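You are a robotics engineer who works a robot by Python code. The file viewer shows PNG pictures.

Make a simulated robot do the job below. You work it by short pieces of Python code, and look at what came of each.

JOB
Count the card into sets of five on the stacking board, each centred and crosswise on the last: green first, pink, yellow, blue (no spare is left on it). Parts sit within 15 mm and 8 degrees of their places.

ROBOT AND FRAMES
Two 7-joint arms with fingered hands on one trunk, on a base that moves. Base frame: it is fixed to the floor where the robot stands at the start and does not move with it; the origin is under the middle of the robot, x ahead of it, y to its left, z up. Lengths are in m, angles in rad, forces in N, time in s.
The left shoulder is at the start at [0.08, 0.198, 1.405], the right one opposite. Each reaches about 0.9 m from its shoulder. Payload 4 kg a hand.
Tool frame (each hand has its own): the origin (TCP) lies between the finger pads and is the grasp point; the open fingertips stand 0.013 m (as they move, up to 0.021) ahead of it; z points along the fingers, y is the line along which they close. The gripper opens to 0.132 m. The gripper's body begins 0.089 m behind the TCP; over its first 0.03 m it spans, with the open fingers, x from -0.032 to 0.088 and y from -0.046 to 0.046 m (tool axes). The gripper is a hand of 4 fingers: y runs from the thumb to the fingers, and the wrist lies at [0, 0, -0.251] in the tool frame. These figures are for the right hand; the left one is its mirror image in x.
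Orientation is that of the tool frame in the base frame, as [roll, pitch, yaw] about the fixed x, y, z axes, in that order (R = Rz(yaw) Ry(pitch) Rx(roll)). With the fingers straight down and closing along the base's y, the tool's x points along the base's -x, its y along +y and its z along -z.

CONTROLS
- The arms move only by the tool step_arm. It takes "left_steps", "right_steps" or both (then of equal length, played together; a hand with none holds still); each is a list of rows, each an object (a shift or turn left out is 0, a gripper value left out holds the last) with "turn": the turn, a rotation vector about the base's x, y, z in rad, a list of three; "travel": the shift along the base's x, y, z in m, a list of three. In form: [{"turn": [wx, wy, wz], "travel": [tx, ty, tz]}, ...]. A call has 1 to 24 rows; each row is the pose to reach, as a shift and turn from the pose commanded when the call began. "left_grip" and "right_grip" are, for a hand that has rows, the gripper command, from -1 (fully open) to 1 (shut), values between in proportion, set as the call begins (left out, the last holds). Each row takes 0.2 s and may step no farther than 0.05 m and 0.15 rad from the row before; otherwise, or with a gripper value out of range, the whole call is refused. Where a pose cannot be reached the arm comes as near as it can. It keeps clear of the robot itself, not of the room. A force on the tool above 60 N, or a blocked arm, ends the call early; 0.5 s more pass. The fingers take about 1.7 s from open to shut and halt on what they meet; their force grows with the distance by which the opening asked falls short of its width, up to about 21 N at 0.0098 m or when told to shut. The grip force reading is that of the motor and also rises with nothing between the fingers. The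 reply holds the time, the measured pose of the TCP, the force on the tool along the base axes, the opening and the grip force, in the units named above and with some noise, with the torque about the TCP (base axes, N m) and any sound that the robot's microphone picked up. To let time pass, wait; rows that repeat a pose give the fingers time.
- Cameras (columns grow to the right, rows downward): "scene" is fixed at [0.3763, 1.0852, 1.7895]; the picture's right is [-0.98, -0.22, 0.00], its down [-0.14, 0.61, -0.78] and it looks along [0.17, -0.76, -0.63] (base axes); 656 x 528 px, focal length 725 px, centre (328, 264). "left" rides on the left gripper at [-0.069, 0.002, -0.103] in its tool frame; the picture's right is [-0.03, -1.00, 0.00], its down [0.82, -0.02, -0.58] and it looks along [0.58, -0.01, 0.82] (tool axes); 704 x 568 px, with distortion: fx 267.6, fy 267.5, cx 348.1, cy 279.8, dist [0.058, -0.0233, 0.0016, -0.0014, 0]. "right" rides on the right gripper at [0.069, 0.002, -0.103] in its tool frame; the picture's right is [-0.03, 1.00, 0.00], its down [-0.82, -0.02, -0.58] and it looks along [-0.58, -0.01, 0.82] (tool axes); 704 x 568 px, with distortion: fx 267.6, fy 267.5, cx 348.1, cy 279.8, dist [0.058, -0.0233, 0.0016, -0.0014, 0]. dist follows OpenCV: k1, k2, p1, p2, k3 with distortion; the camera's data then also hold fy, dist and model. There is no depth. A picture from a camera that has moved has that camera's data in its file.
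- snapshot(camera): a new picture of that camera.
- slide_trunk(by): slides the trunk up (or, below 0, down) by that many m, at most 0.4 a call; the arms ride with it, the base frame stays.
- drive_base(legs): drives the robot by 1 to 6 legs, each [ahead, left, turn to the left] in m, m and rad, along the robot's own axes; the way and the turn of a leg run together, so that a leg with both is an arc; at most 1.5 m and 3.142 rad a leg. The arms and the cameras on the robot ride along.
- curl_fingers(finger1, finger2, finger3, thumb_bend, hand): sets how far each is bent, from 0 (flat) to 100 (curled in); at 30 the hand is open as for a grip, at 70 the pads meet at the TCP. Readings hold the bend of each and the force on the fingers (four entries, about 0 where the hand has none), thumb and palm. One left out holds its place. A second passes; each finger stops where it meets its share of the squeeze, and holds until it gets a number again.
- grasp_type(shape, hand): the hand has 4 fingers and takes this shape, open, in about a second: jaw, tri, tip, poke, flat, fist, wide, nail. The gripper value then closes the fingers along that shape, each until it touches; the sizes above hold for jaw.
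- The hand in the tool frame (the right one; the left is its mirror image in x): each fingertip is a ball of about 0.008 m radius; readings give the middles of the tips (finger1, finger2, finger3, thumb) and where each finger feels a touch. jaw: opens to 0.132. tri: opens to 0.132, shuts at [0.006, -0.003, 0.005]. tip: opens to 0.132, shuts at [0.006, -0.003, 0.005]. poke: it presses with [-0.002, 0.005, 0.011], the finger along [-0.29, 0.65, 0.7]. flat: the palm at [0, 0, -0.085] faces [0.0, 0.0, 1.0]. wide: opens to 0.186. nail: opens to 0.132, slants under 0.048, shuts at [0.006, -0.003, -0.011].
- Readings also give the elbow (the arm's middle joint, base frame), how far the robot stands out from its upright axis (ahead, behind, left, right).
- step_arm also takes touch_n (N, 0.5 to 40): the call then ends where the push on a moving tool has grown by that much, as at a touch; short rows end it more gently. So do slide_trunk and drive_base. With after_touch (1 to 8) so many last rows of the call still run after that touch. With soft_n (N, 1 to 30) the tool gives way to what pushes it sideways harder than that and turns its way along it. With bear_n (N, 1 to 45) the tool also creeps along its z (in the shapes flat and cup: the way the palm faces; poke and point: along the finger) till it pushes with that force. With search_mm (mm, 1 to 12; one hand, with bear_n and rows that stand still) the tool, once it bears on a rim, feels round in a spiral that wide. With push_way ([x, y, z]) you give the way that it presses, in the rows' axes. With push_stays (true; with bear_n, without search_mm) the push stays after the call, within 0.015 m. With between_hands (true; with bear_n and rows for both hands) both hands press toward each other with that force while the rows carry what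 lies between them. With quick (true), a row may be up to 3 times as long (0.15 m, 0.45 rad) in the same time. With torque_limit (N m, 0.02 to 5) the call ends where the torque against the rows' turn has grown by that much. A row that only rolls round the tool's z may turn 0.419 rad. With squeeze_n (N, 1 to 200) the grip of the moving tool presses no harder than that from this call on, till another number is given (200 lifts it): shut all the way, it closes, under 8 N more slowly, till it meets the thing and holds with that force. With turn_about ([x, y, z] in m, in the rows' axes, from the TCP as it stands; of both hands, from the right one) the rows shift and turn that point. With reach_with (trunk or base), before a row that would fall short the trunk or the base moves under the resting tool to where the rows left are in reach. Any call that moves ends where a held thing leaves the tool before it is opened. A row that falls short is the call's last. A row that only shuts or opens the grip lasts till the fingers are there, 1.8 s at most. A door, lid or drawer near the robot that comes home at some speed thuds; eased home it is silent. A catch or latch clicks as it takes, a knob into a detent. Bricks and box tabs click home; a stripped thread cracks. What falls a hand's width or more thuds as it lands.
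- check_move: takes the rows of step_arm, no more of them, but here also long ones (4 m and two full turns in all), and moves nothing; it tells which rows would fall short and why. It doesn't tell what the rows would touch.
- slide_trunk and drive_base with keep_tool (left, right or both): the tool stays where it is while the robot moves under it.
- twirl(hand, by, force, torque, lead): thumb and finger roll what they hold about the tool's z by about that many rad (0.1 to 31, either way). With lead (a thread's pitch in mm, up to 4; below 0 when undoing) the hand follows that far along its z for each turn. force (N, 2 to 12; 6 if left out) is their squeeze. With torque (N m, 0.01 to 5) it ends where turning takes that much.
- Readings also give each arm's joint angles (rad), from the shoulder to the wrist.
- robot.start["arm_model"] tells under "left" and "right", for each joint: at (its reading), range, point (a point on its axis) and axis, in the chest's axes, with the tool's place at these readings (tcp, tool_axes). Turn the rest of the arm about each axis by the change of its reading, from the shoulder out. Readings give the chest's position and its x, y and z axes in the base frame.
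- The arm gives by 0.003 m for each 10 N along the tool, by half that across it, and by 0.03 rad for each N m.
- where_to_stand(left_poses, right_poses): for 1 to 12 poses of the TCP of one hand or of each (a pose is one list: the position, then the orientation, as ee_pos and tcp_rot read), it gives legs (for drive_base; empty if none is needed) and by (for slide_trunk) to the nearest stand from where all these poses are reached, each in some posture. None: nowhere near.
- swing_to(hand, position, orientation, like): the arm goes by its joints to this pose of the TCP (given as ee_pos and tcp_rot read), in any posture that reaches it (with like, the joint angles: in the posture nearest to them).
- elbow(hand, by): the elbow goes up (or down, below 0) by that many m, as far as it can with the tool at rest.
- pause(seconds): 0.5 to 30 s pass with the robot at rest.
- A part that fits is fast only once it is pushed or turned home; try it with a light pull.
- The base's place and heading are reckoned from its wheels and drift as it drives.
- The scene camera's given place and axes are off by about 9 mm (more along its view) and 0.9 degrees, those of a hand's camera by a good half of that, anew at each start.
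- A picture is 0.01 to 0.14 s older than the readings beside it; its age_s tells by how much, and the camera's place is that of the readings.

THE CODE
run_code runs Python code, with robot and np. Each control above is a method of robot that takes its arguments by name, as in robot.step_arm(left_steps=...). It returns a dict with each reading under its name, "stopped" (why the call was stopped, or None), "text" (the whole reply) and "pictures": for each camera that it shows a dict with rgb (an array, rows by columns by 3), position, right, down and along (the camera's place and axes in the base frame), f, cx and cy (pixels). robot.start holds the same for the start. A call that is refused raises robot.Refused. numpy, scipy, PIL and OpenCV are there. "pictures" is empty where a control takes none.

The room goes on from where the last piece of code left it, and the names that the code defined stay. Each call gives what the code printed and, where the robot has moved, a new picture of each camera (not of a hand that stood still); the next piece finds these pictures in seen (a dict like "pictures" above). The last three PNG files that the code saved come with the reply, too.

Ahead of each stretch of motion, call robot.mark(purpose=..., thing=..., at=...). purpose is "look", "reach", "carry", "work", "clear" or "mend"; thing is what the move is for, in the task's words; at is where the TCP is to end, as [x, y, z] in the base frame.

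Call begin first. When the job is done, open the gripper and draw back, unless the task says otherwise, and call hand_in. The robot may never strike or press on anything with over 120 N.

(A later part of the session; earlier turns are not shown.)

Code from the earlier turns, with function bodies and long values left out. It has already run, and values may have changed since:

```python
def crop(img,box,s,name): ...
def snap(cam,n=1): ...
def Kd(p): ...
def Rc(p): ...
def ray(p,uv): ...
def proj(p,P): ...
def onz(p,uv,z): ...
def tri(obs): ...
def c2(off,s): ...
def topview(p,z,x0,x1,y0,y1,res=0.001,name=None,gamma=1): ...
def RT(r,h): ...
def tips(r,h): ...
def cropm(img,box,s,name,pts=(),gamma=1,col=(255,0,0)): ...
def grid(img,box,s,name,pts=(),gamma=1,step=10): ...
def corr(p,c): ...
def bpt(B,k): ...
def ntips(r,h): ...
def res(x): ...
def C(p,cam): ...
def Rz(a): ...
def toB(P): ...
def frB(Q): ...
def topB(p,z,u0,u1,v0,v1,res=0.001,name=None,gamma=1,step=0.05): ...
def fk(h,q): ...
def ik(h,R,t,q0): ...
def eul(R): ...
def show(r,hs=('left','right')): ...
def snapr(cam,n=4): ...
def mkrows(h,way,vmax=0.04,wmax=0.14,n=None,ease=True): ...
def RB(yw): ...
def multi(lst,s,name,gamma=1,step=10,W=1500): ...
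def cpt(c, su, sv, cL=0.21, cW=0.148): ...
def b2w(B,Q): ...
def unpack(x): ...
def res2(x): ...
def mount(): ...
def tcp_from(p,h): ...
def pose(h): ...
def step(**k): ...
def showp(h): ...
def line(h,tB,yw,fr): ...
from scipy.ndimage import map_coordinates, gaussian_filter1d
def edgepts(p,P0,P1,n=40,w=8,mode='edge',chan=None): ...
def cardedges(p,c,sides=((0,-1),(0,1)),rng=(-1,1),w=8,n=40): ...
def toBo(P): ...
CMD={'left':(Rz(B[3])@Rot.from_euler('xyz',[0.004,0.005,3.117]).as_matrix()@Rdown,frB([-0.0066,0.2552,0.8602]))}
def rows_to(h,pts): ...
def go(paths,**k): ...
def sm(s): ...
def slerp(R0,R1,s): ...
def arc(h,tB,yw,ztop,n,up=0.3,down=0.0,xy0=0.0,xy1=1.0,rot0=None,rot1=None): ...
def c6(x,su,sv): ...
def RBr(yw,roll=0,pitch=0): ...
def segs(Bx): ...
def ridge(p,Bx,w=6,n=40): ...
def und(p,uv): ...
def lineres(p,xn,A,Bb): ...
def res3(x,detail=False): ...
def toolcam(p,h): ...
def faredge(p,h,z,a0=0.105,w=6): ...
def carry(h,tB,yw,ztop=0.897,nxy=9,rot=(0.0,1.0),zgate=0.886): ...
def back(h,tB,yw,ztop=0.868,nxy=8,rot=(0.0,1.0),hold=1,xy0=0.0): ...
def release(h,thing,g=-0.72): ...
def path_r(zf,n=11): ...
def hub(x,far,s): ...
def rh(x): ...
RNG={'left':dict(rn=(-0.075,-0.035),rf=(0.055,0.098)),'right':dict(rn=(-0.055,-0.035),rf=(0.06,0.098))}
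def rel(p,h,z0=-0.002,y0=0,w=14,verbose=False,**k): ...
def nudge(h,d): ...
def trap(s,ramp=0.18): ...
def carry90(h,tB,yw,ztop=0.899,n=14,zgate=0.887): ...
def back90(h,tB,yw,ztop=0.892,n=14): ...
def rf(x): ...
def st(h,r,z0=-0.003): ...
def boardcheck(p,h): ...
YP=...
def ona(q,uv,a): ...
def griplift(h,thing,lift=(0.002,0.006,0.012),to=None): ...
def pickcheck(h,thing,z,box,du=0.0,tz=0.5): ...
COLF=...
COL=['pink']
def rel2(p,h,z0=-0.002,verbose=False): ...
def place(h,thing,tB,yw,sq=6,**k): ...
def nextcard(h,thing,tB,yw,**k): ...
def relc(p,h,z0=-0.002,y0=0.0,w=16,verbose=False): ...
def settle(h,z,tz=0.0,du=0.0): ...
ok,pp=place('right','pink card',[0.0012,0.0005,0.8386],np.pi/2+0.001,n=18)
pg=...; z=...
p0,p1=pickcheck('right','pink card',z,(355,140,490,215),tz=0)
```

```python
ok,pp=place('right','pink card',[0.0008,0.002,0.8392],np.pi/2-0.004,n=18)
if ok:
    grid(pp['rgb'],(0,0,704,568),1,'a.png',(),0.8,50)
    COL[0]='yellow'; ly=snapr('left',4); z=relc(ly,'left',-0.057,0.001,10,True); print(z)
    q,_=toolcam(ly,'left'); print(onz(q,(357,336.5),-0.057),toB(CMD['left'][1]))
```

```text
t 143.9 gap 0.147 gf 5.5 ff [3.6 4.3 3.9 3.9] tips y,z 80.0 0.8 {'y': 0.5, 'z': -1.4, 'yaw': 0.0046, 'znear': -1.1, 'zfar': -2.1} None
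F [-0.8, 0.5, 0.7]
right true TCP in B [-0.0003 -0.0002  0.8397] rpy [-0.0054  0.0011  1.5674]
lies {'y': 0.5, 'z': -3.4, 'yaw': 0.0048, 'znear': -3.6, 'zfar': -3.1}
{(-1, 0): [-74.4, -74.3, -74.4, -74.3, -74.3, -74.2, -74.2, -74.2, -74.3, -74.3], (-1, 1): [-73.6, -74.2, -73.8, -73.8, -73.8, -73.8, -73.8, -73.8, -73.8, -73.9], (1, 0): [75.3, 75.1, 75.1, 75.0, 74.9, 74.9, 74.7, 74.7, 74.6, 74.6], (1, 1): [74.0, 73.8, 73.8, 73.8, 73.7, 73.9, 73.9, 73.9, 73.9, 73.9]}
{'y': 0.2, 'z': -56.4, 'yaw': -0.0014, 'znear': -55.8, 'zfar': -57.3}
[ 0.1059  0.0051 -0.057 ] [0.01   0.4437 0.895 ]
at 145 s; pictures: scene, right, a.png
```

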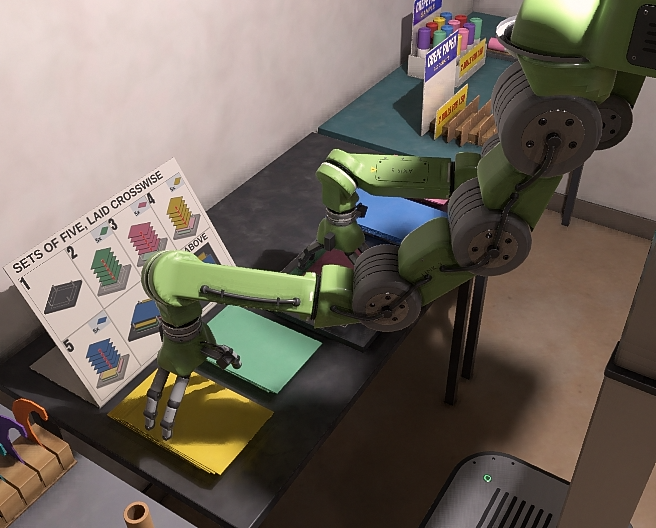

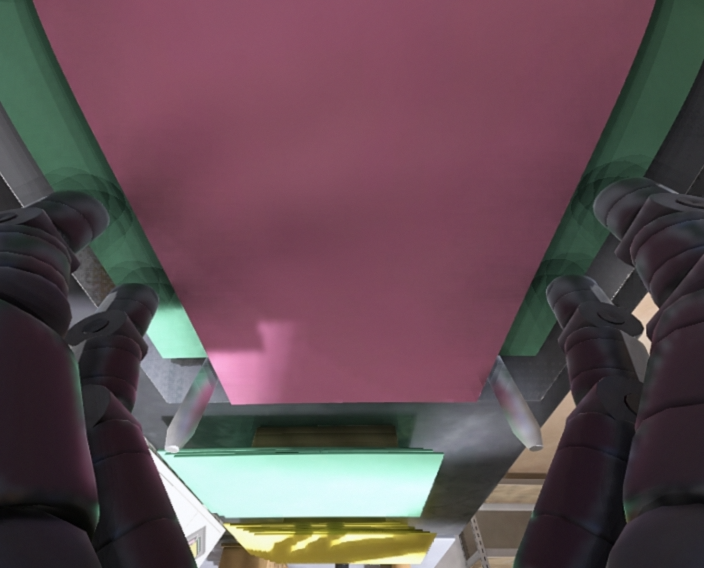

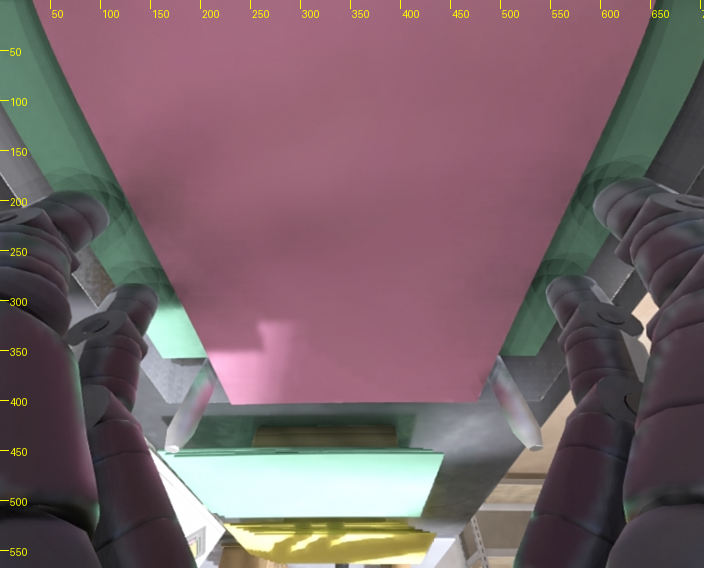

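```python
pr=back90('right',[0.0,-0.253,0.884],0.0,ztop=0.90,n=13)[:-2]
a=toB(CMD['left'][1]); tB=np.array([0.0109,0.444,0.8383]); YY=np.pi+0.003
pl=[(a+(tB-a)*sm(i/len(pr)),RBr(YY)) for i in range(1,len(pr)+1)]
txt=robot.check_move(left_steps=rows_to('left',pl),right_steps=rows_to('right',pr))['text']; print(txt); assert 'every row' in txt
robot.mark(purpose='reach',thing='yellow card',at=[float(x) for x in frB(tB)])
r=go({'left':pl,'right':pr}); show(r); showp('right'); showp('left')
pg=snapr('left',4); z=rel2(pg,'left',0,True); print(z); rbl=snapr('right',5)
grid(pg['rgb'],(200,370,510,430),5,'b.png',(),1.3);
```

```text
every row is in reach
left fingertips at the last pose, as now bent (base frame): [[0.708, 0.284, 0.841], [0.742, 0.272, 0.841], [0.804, 0.435, 0.842], [0.769, 0.449, 0.842]]
right fingertips at the last pose, as now bent (base frame): [[0.513, -0.201, 0.902], [0.547, -0.214, 0.902], [0.485, -0.378, 0.904], [0.451, -0.366, 0.904]]
t 148.7 stopped None
left B [0.0101 0.4446 0.8382] rot [-0.    -0.004  3.142] F [0.1, -0.1, 0.3] gap 0.1593 gf 0.1 ff [0.0, 0.0, 0.0, 0.0, 0.1, 0.0]
right B [ 0.0002 -0.2573  0.8995] rot [0.003 0.003 0.003] F [0.8, -0.7, -0.4] gap 0.1593 gf 0.0 ff [0.0, 0.1, 0.0, 0.0, 0.0, 0.0]
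["left joints allow a turn about the tool's z of: [3.491, -2.443]", "right joints allow a turn about the tool's z of: [2.443, -3.84]"]
right true TCP in B [-0.0018 -0.2573  0.9003] rpy [0.0026 0.0011 0.002 ]
left true TCP in B [0.0105 0.4442 0.8391] rpy [-0.0051 -0.0017 -3.1406]
{(-1, 0): [-74.0, -74.0, -74.0, -74.0, -74.0, -74.0, -74.0, -74.0, -73.9, -73.9], (-1, 1): [-73.5, -73.5, -73.5, -73.5, -73.6, -73.6, -73.5, -73.5, -73.5, -73.5], (1, 0): [74.5, 74.5, 74.4, 74.3, 74.3, 74.2, 74.1, 74.1, 74.0, 73.9], (1, 1): [74.4, 74.2, 74.4, 74.4, 74.4, 74.5, 74.4, 74.4, 74.6, 74.6]}
{'y': 0.3, 'z': -0.6, 'yaw': 0.0025, 'znear': -0.5, 'zfar': -0.8}
at 149 s; pictures: scene, right, left, b.png
```

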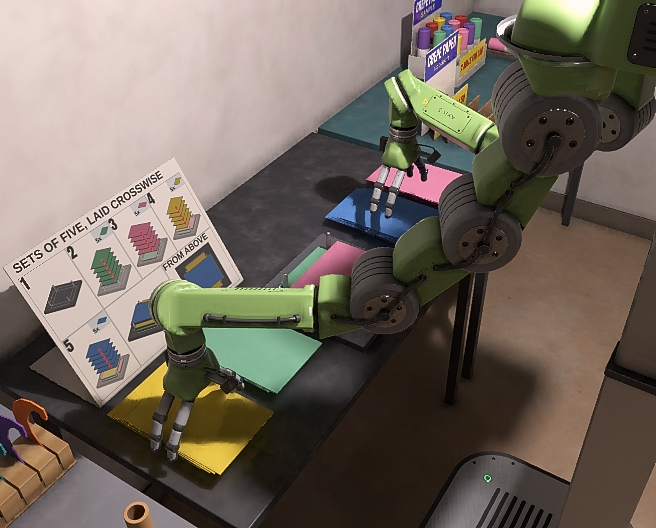

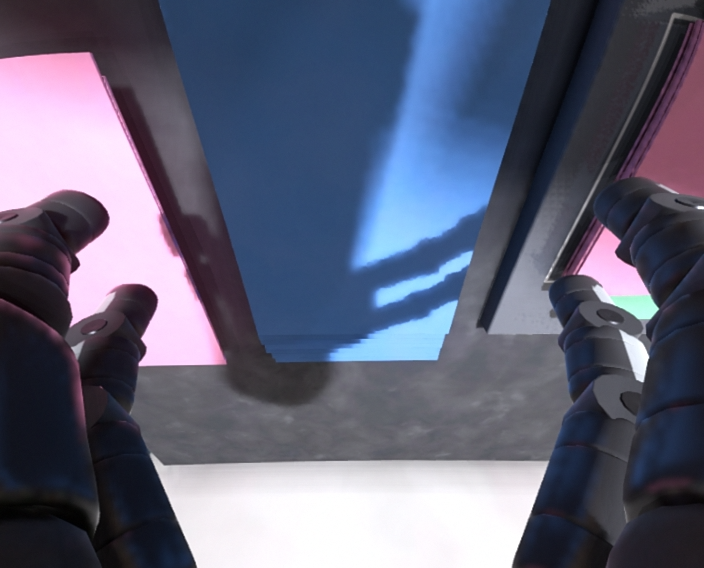

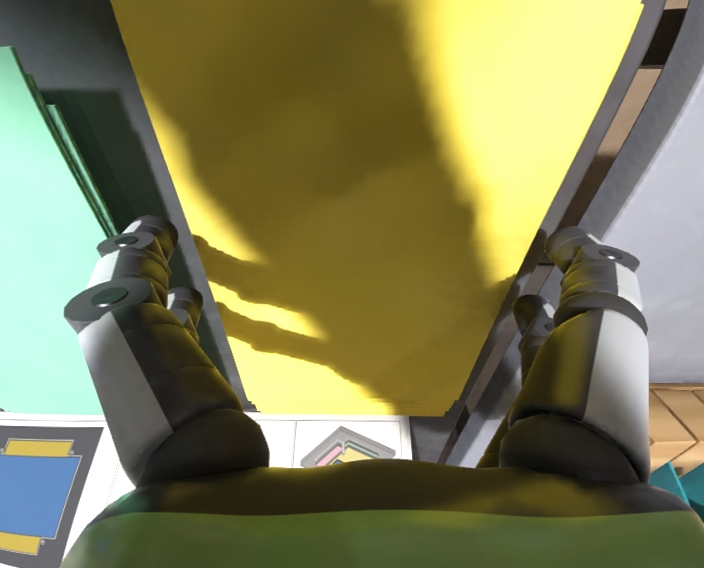

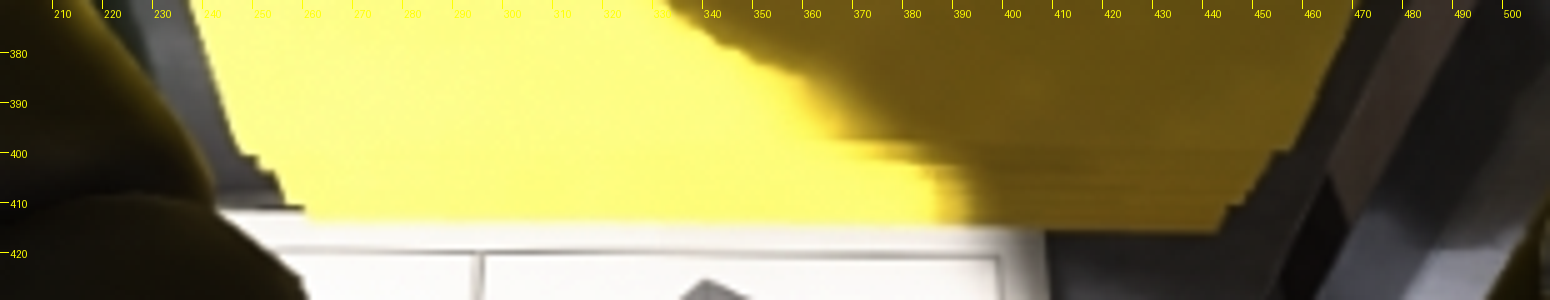

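```python
p0,p1=pickcheck('left','yellow card',z,(140,420,240,485),tz=0)
```

```text
t 149.7 gap 0.1475 gf 2.8 ff [1.  0.7 1.3 1.2] tips y,z 81.0 1.2 {'y': 0.5, 'z': -0.9, 'yaw': 0.0012, 'znear': -1.0, 'zfar': -0.8} None
F [0.7, 0.5, 0.6]
t 150.7 gap 0.1488 gf 3.1 ff [1.2 0.7 1.1 0.8] tips y,z 80.8 1.0 {'y': 0.0, 'z': -1.7, 'yaw': 0.0004, 'znear': -1.8, 'zfar': -1.6} None
[111.2, 106.9]
at 151 s; pictures: scene, left, a.png, b.png
```

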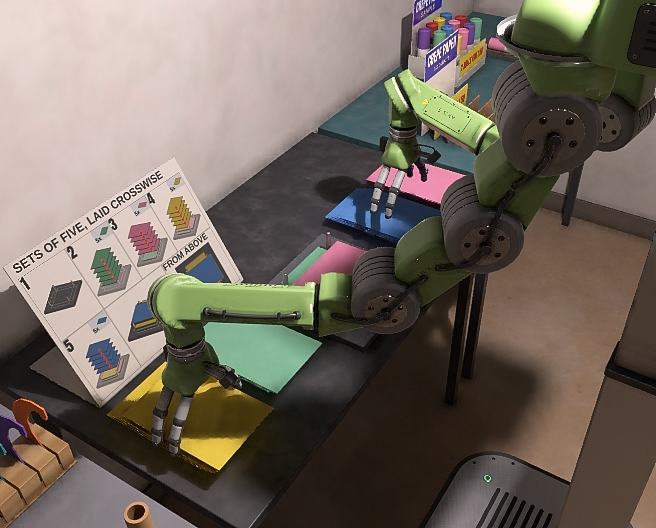

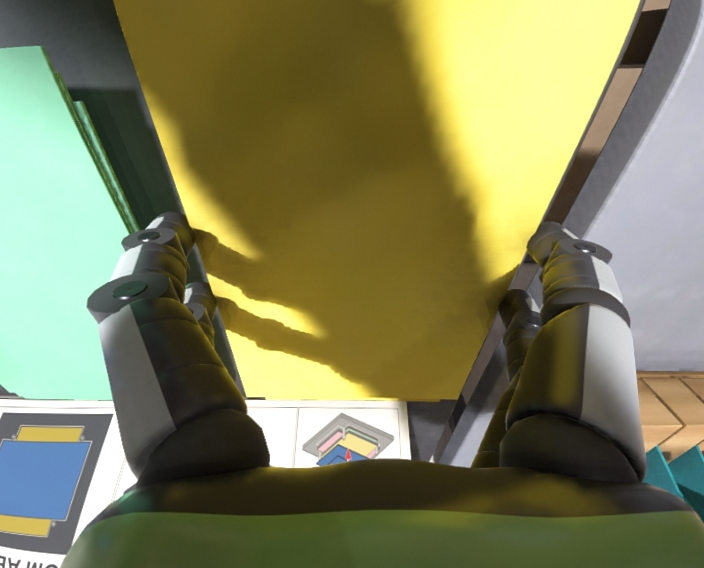

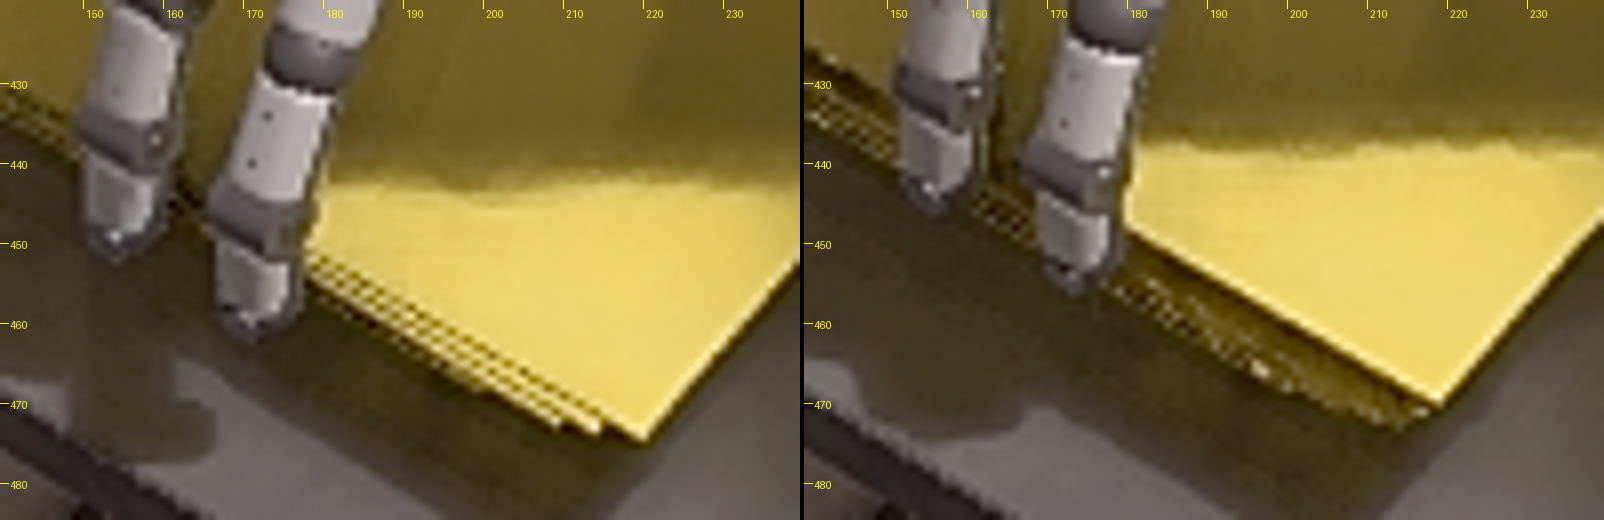

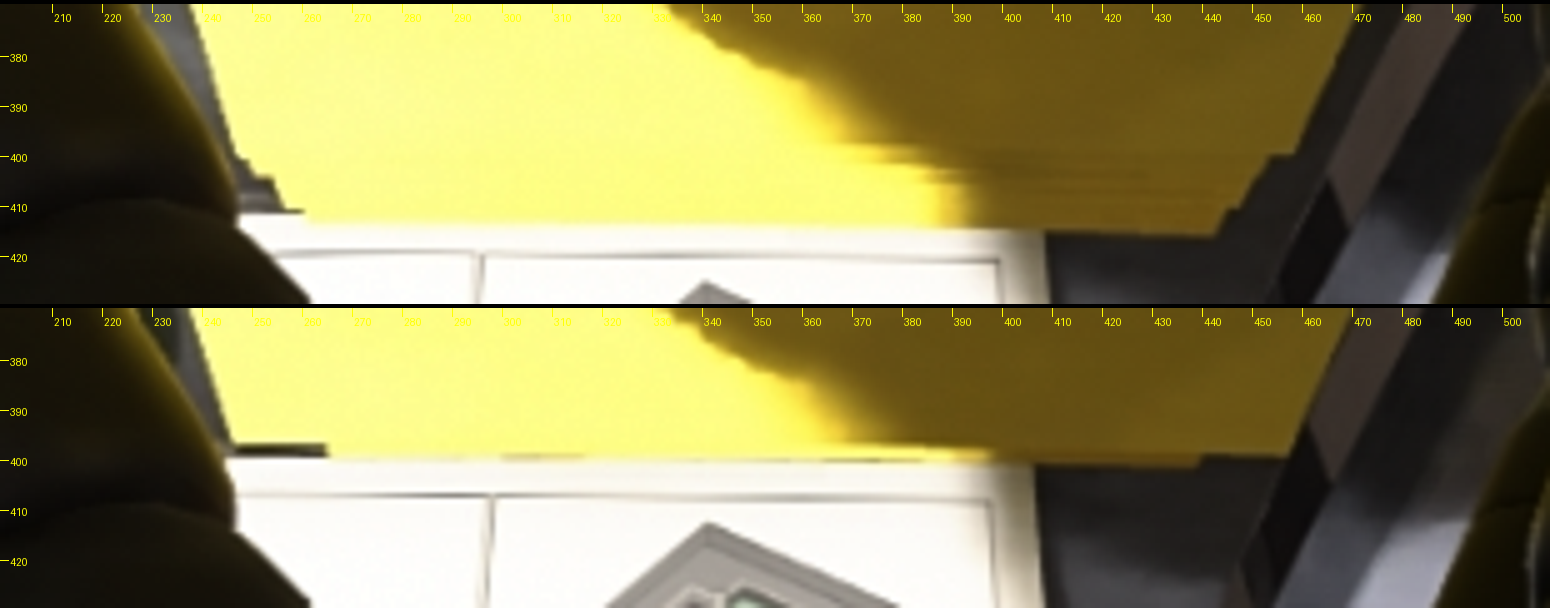

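```python
ok,pp=place('left','yellow card',[-0.0025,0.0005,0.8465],np.pi+0.002,nxy=17)
if ok:
    grid(pp['rgb'],(0,0,704,568),1,'a.png',(),0.8,50)
    pg,z=nextcard('left','yellow card',[0.0205,0.4445,0.8361],np.pi-0.008,nxy=14,ztop=0.875)
```

```text
t 155.3 gap 0.1466 gf 6.4 ff [4.5 4.  3.8 4.7] tips y,z 79.6 1.2 {'y': -0.2, 'z': -3.3, 'yaw': 0.002, 'znear': -3.3, 'zfar': -3.3} None
F [0.2, 0.1, 0.7]
left true TCP in B [-0.0046 -0.0001  0.8463] rpy [-0.0067 -0.0006 -3.1409]
lies {'y': -0.4, 'z': -9.2, 'yaw': 0.0034, 'znear': -9.3, 'zfar': -9.2}
None
left true TCP in B [0.0201 0.4438 0.836 ] rpy [-0.0082 -0.0005  3.1327]
{(-1, 0): [-74.2, -74.1, -74.1, -74.2, -74.2, -74.2, -74.3, -74.3, -74.2, -74.2], (-1, 1): [-74.3, -74.3, -74.1, -74.1, -74.3, -74.1, -74.3, -74.1, -74.3, -74.3], (1, 0): [73.7, 73.7, 73.7, 73.7, 73.7, 73.7, 73.7, 73.7, 73.7, 73.7], (1, 1): [73.7, 73.9, 73.7, 73.7, 73.9, 73.9, 73.7, 73.7, 73.9, 73.9]}
{'y': -0.3, 'z': -0.2, 'yaw': -0.0001, 'znear': -0.3, 'zfar': -0.1}
at 161 s; pictures: scene, left, a.png, b.png
```

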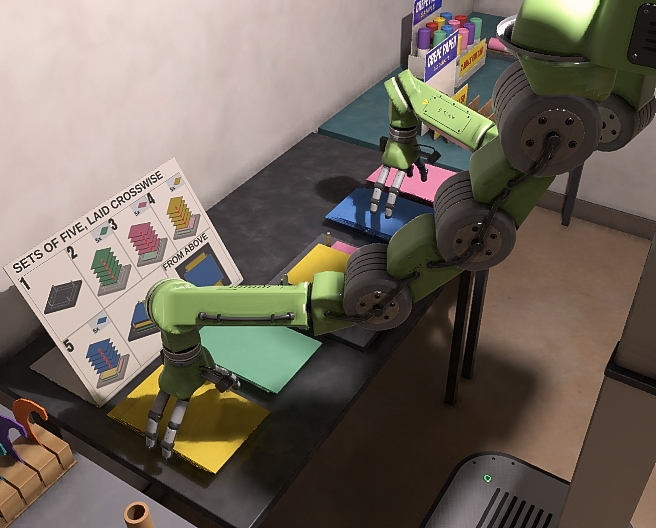

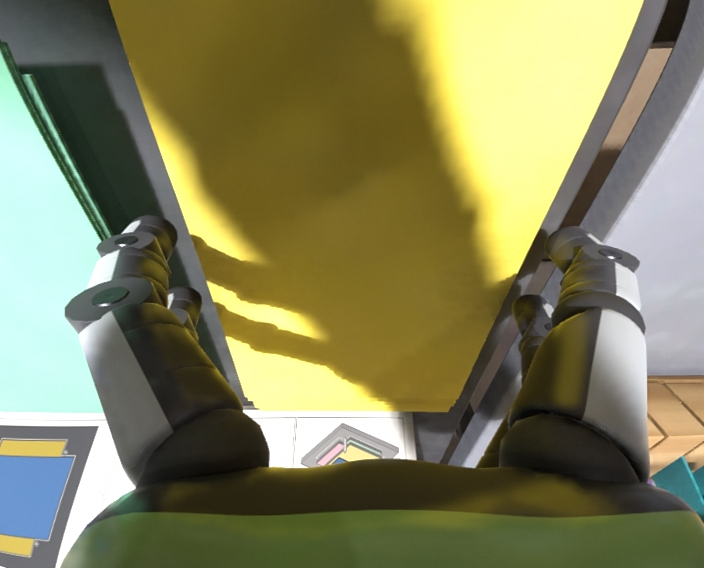

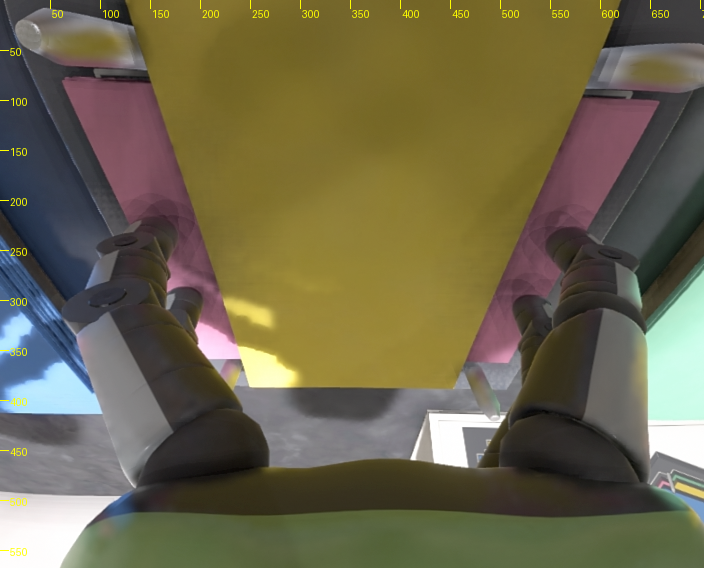

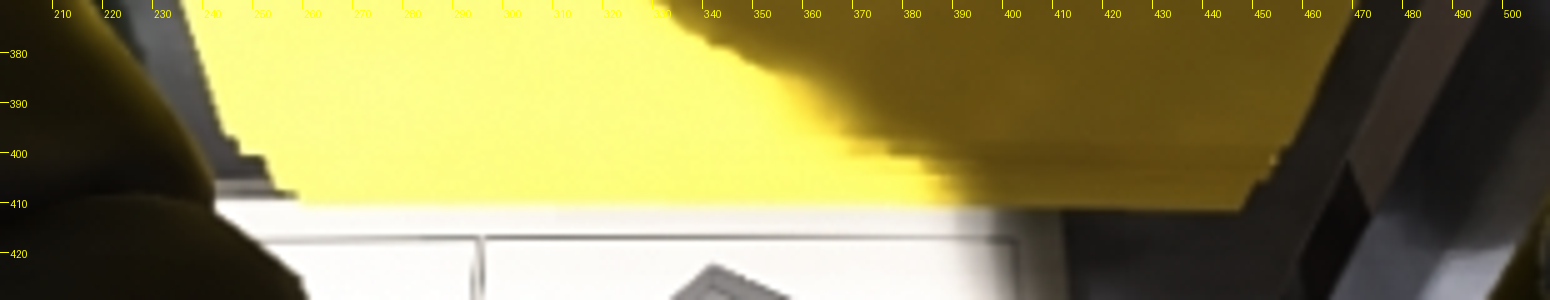

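```python
p0,p1=pickcheck('left','yellow card',z,(140,420,240,485),tz=0)
```

```text
t 161.7 gap 0.1475 gf 2.3 ff [1.9 1.8 1.6 1.8] tips y,z 80.7 1.0 {'y': 1.3, 'z': -0.9, 'yaw': 0.0013, 'znear': -0.9, 'zfar': -0.9} None
F [0.3, 0.0, 0.7]
t 162.8 gap 0.1482 gf 2.6 ff [1.5 1.5 1.3 1.7] tips y,z 80.5 0.4 {'y': 0.9, 'z': -1.3, 'yaw': 0.0027, 'znear': -0.9, 'zfar': -1.9} None
[108.5, 102.4]
at 163 s; pictures: scene, left, a.png, b.png
```

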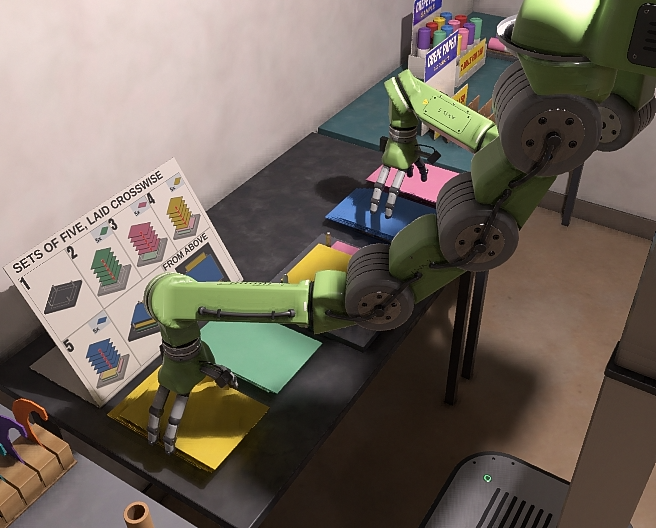

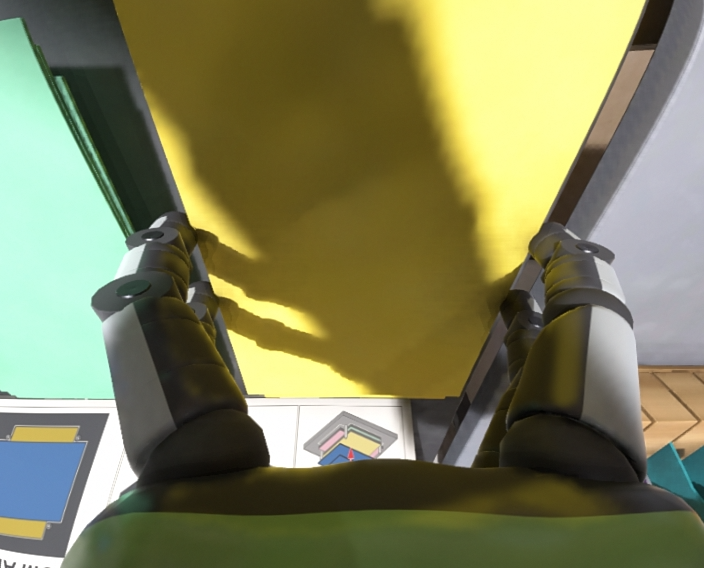

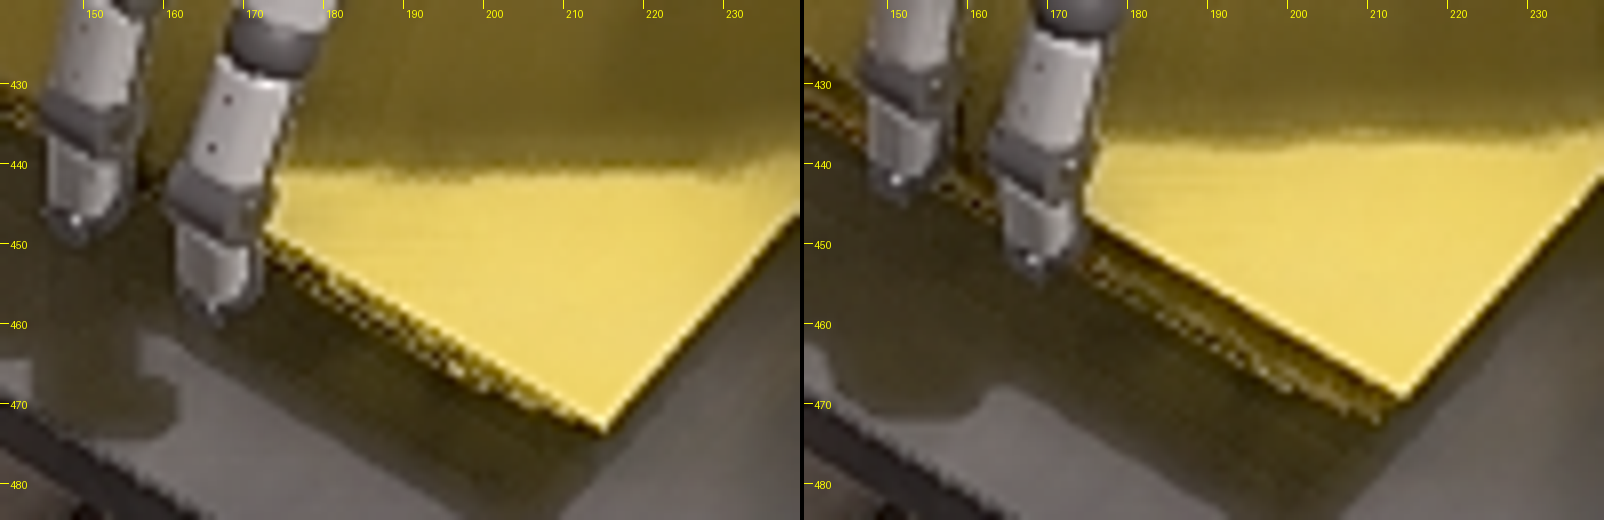

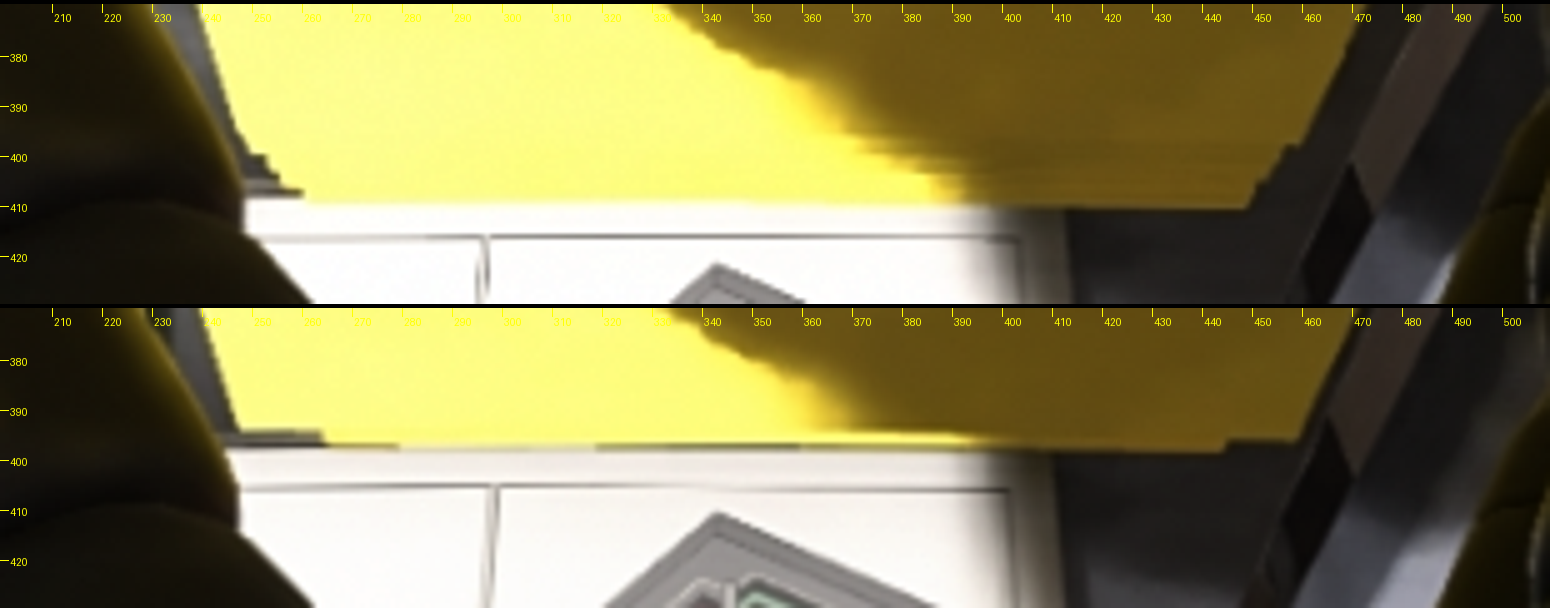

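```python
ok,pp=place('left','yellow card',[0.003,-0.0002,0.8465],np.pi-0.001,nxy=17)
if ok:
    grid(pp['rgb'],(0,0,704,568),1,'a.png',(),0.8,50)
    pg,z=nextcard('left','yellow card',[0.0265,0.4448,0.8342],np.pi-0.008,nxy=14,ztop=0.875)
```

```text
t 167.9 gap 0.1475 gf 6.3 ff [4.6 4.5 3.6 4.6] tips y,z 80.0 0.9 {'y': 0.2, 'z': -2.6, 'yaw': 0.0025, 'znear': -2.8, 'zfar': -2.4} None
F [0.3, -0.7, 0.6]
left true TCP in B [ 0.0036 -0.0004  0.8463] rpy [-0.0034  0.0027  3.1411]
lies {'y': 0.7, 'z': -7.5, 'yaw': 0.0031, 'znear': -7.5, 'zfar': -7.7}
None
left true TCP in B [0.0282 0.4447 0.8343] rpy [-0.004  -0.0023  3.1301]
{(-1, 0): [-74.3, -74.4, -74.3, -74.4, -74.3, -74.4, -74.4, -74.4, -74.4, -74.4], (-1, 1): [-74.3, -74.3, -74.3, -74.3, -74.3, -74.3, -74.3, -74.3, -74.3, -74.3], (1, 0): [73.3, 73.3, 73.3, 73.3, 73.3, 73.4, 73.4, 73.5, 73.5, 73.5], (1, 1): [74.0, 74.2, 74.0, 74.0, 74.2, 74.2, 74.1, 74.2, 74.2, 74.3]}
{'y': -0.3, 'z': 0.4, 'yaw': 0.0032, 'znear': 0.2, 'zfar': 0.8}
at 174 s; pictures: scene, left, a.png, b.png
```

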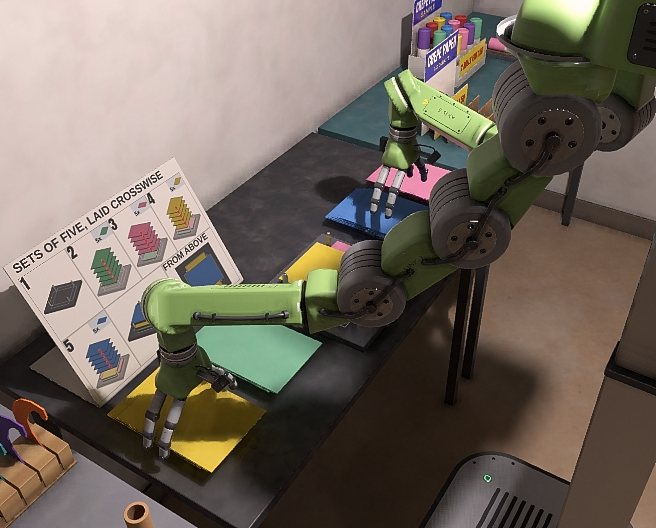

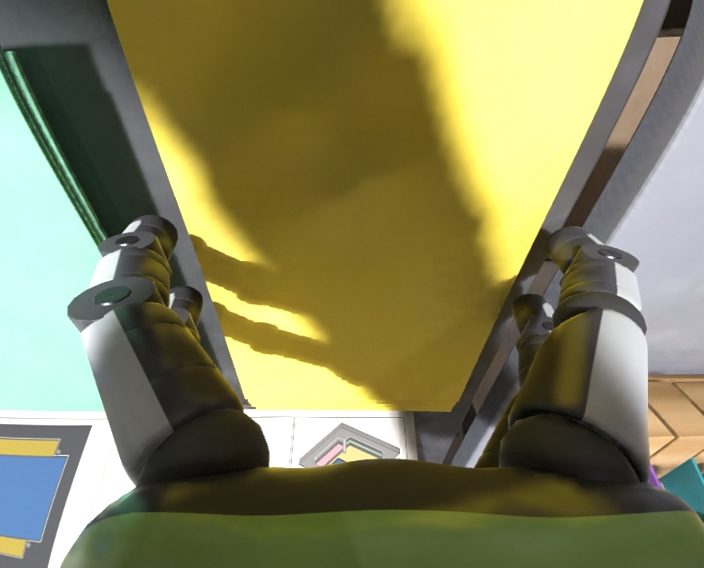

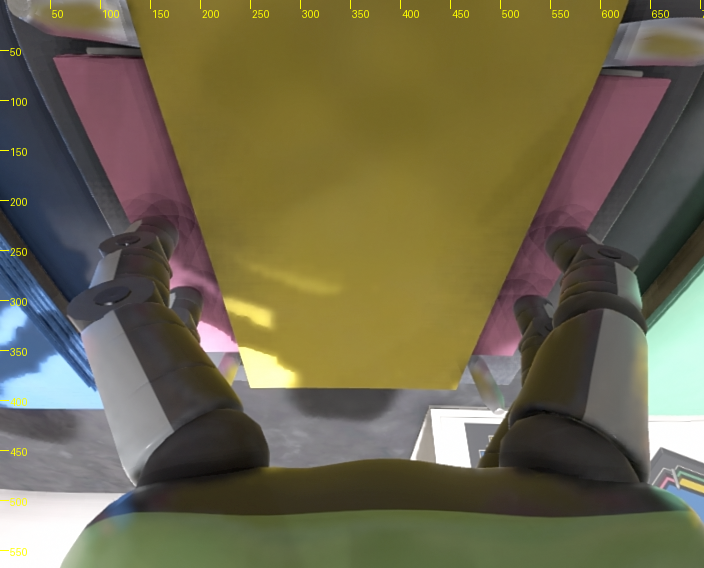

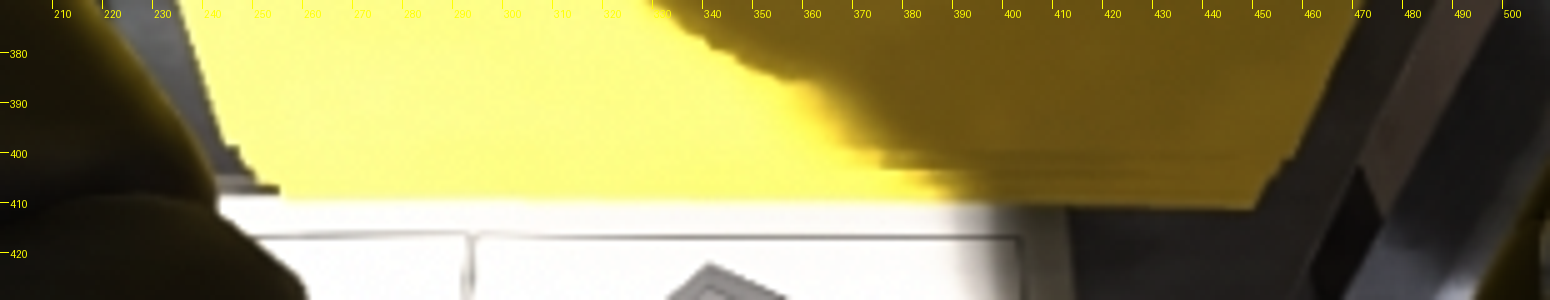

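```python
p0,p1=pickcheck('left','yellow card',z,(140,420,240,485),tz=0)
```

```text
t 174.5 gap 0.1505 gf 3.4 ff [1.3 1.4 1.8 1.5] tips y,z 80.8 0.3 {'y': 0.2, 'z': 0.1, 'yaw': 0.0046, 'znear': -0.1, 'zfar': 0.4} None
F [0.1, 0.8, 0.6]
t 175.6 gap 0.1499 gf 2.9 ff [1.1 1.5 1.4 1.2] tips y,z 80.9 0.7 {'y': -0.0, 'z': -0.5, 'yaw': 0.0056, 'znear': -0.8, 'zfar': -0.0} None
[107.4, 106.0]
at 176 s; pictures: scene, left, a.png, b.png
```

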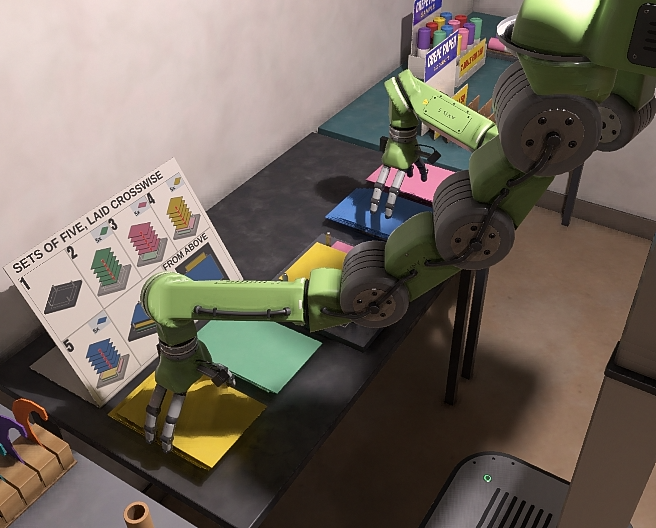

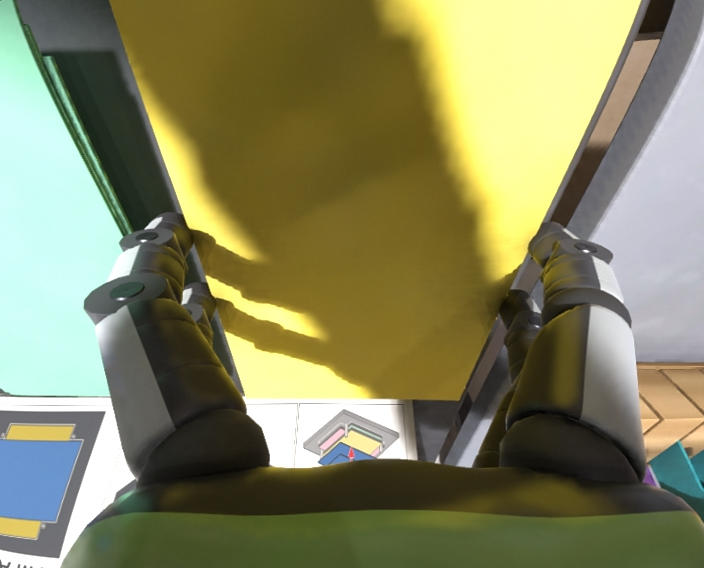

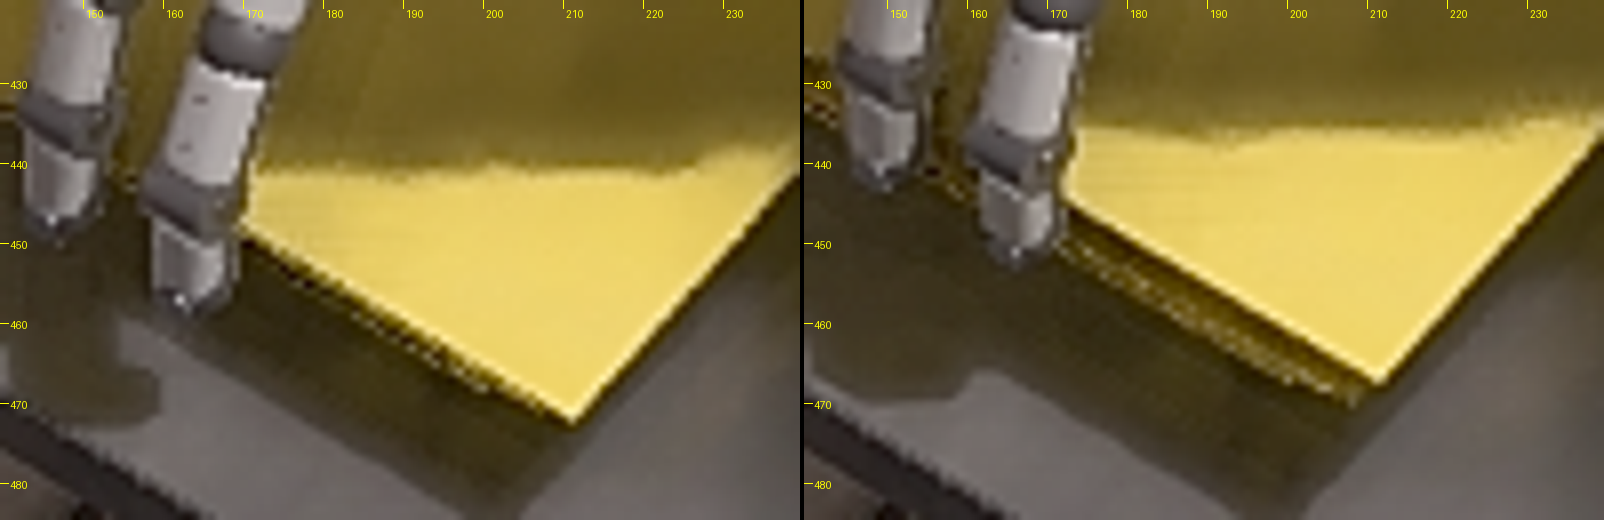

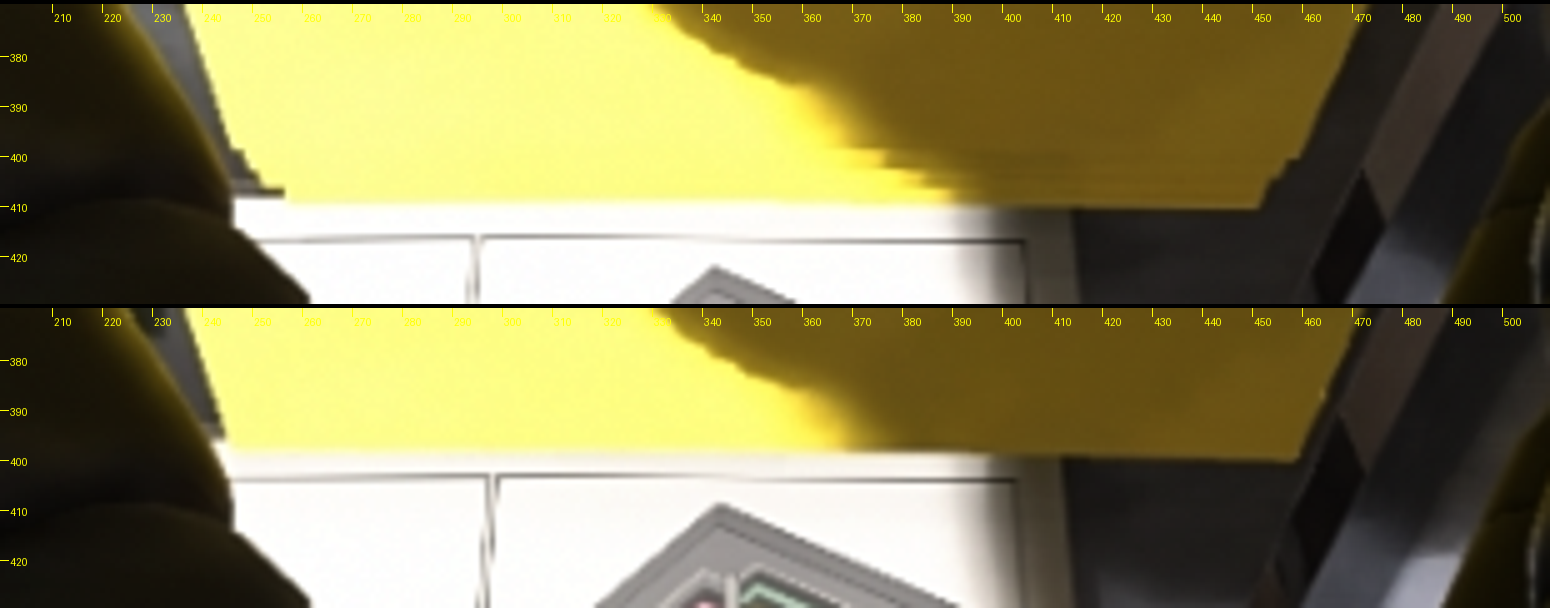

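```python
import inspect
ok,pp=place('left','yellow card',[-0.0012,0.0003,0.8465],np.pi-0.003,nxy=17)
print(ok)
```

```text
t 180.9 gap 0.1452 gf 5.6 ff [4.  3.1 3.6 3.9] tips y,z 80.4 1.2 {'y': -0.3, 'z': -2.5, 'yaw': 0.0027, 'znear': -2.8, 'zfar': -2.2} None
F [0.1, 0.2, 0.3]
left true TCP in B [-0.0018 -0.0015  0.8479] rpy [-0.0042 -0.0032  3.1301]
lies {'y': -0.4, 'z': -6.2, 'yaw': 0.004, 'znear': -6.6, 'zfar': -5.8}
True
at 183 s; pictures: scene, left
```

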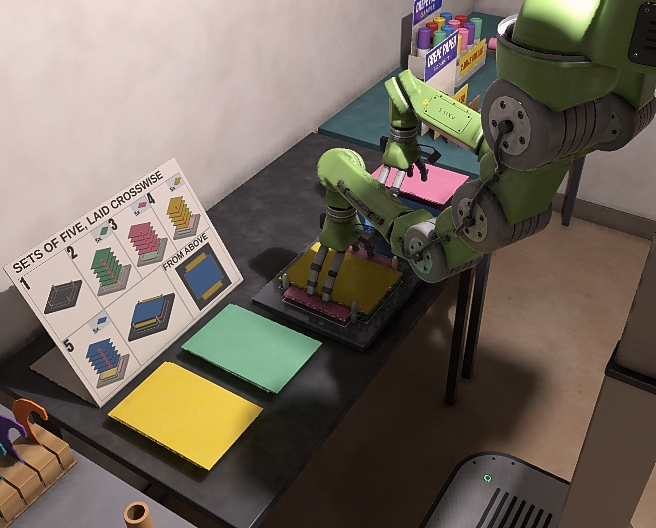

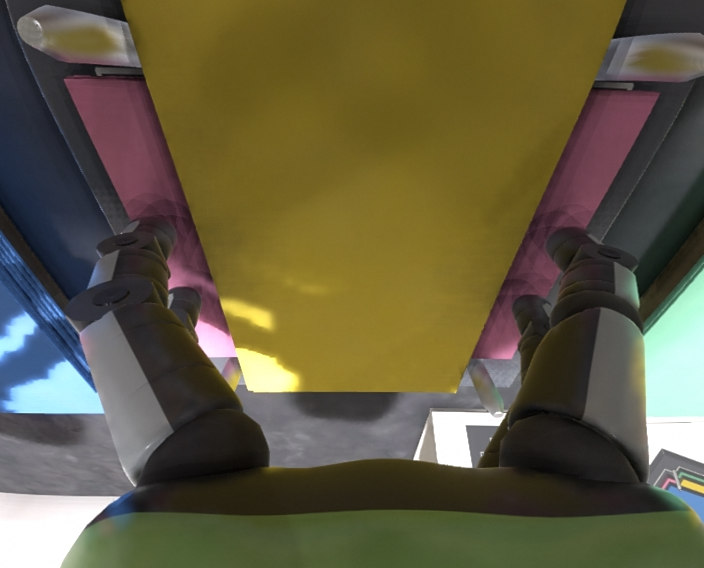

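```python
pg,z=nextcard('left','yellow card',[0.0355,0.4445,0.8324],np.pi-0.006,nxy=14,ztop=0.875)
print(faredge(pg,'left',z['z']/1000))
```

```text
None
left true TCP in B [0.0358 0.4448 0.8333] rpy [-0.0059 -0.0037  3.1312]
{(-1, 0): [-76.3, -76.2, -76.2, -76.2, -76.1, -76.1, -76.1, -76.1, -76.1, -76.0], (-1, 1): [-75.4, -75.2, -75.2, -75.2, -75.2, -75.2, -75.0, -75.0, -75.0, -75.0], (1, 0): [71.3, 71.4, 71.5, 71.6, 71.5, 71.6, 71.7, 71.8, 71.8, 71.9], (1, 1): [73.3, 73.1, 73.1, 73.3, 73.3, 73.7, 73.4, 73.6, 73.6, 73.8]}
{'y': -1.7, 'z': -0.6, 'yaw': 0.0097, 'znear': -0.8, 'zfar': -0.2}
[106.8, 111.5]
at 187 s; pictures: scene, left, b.png
```

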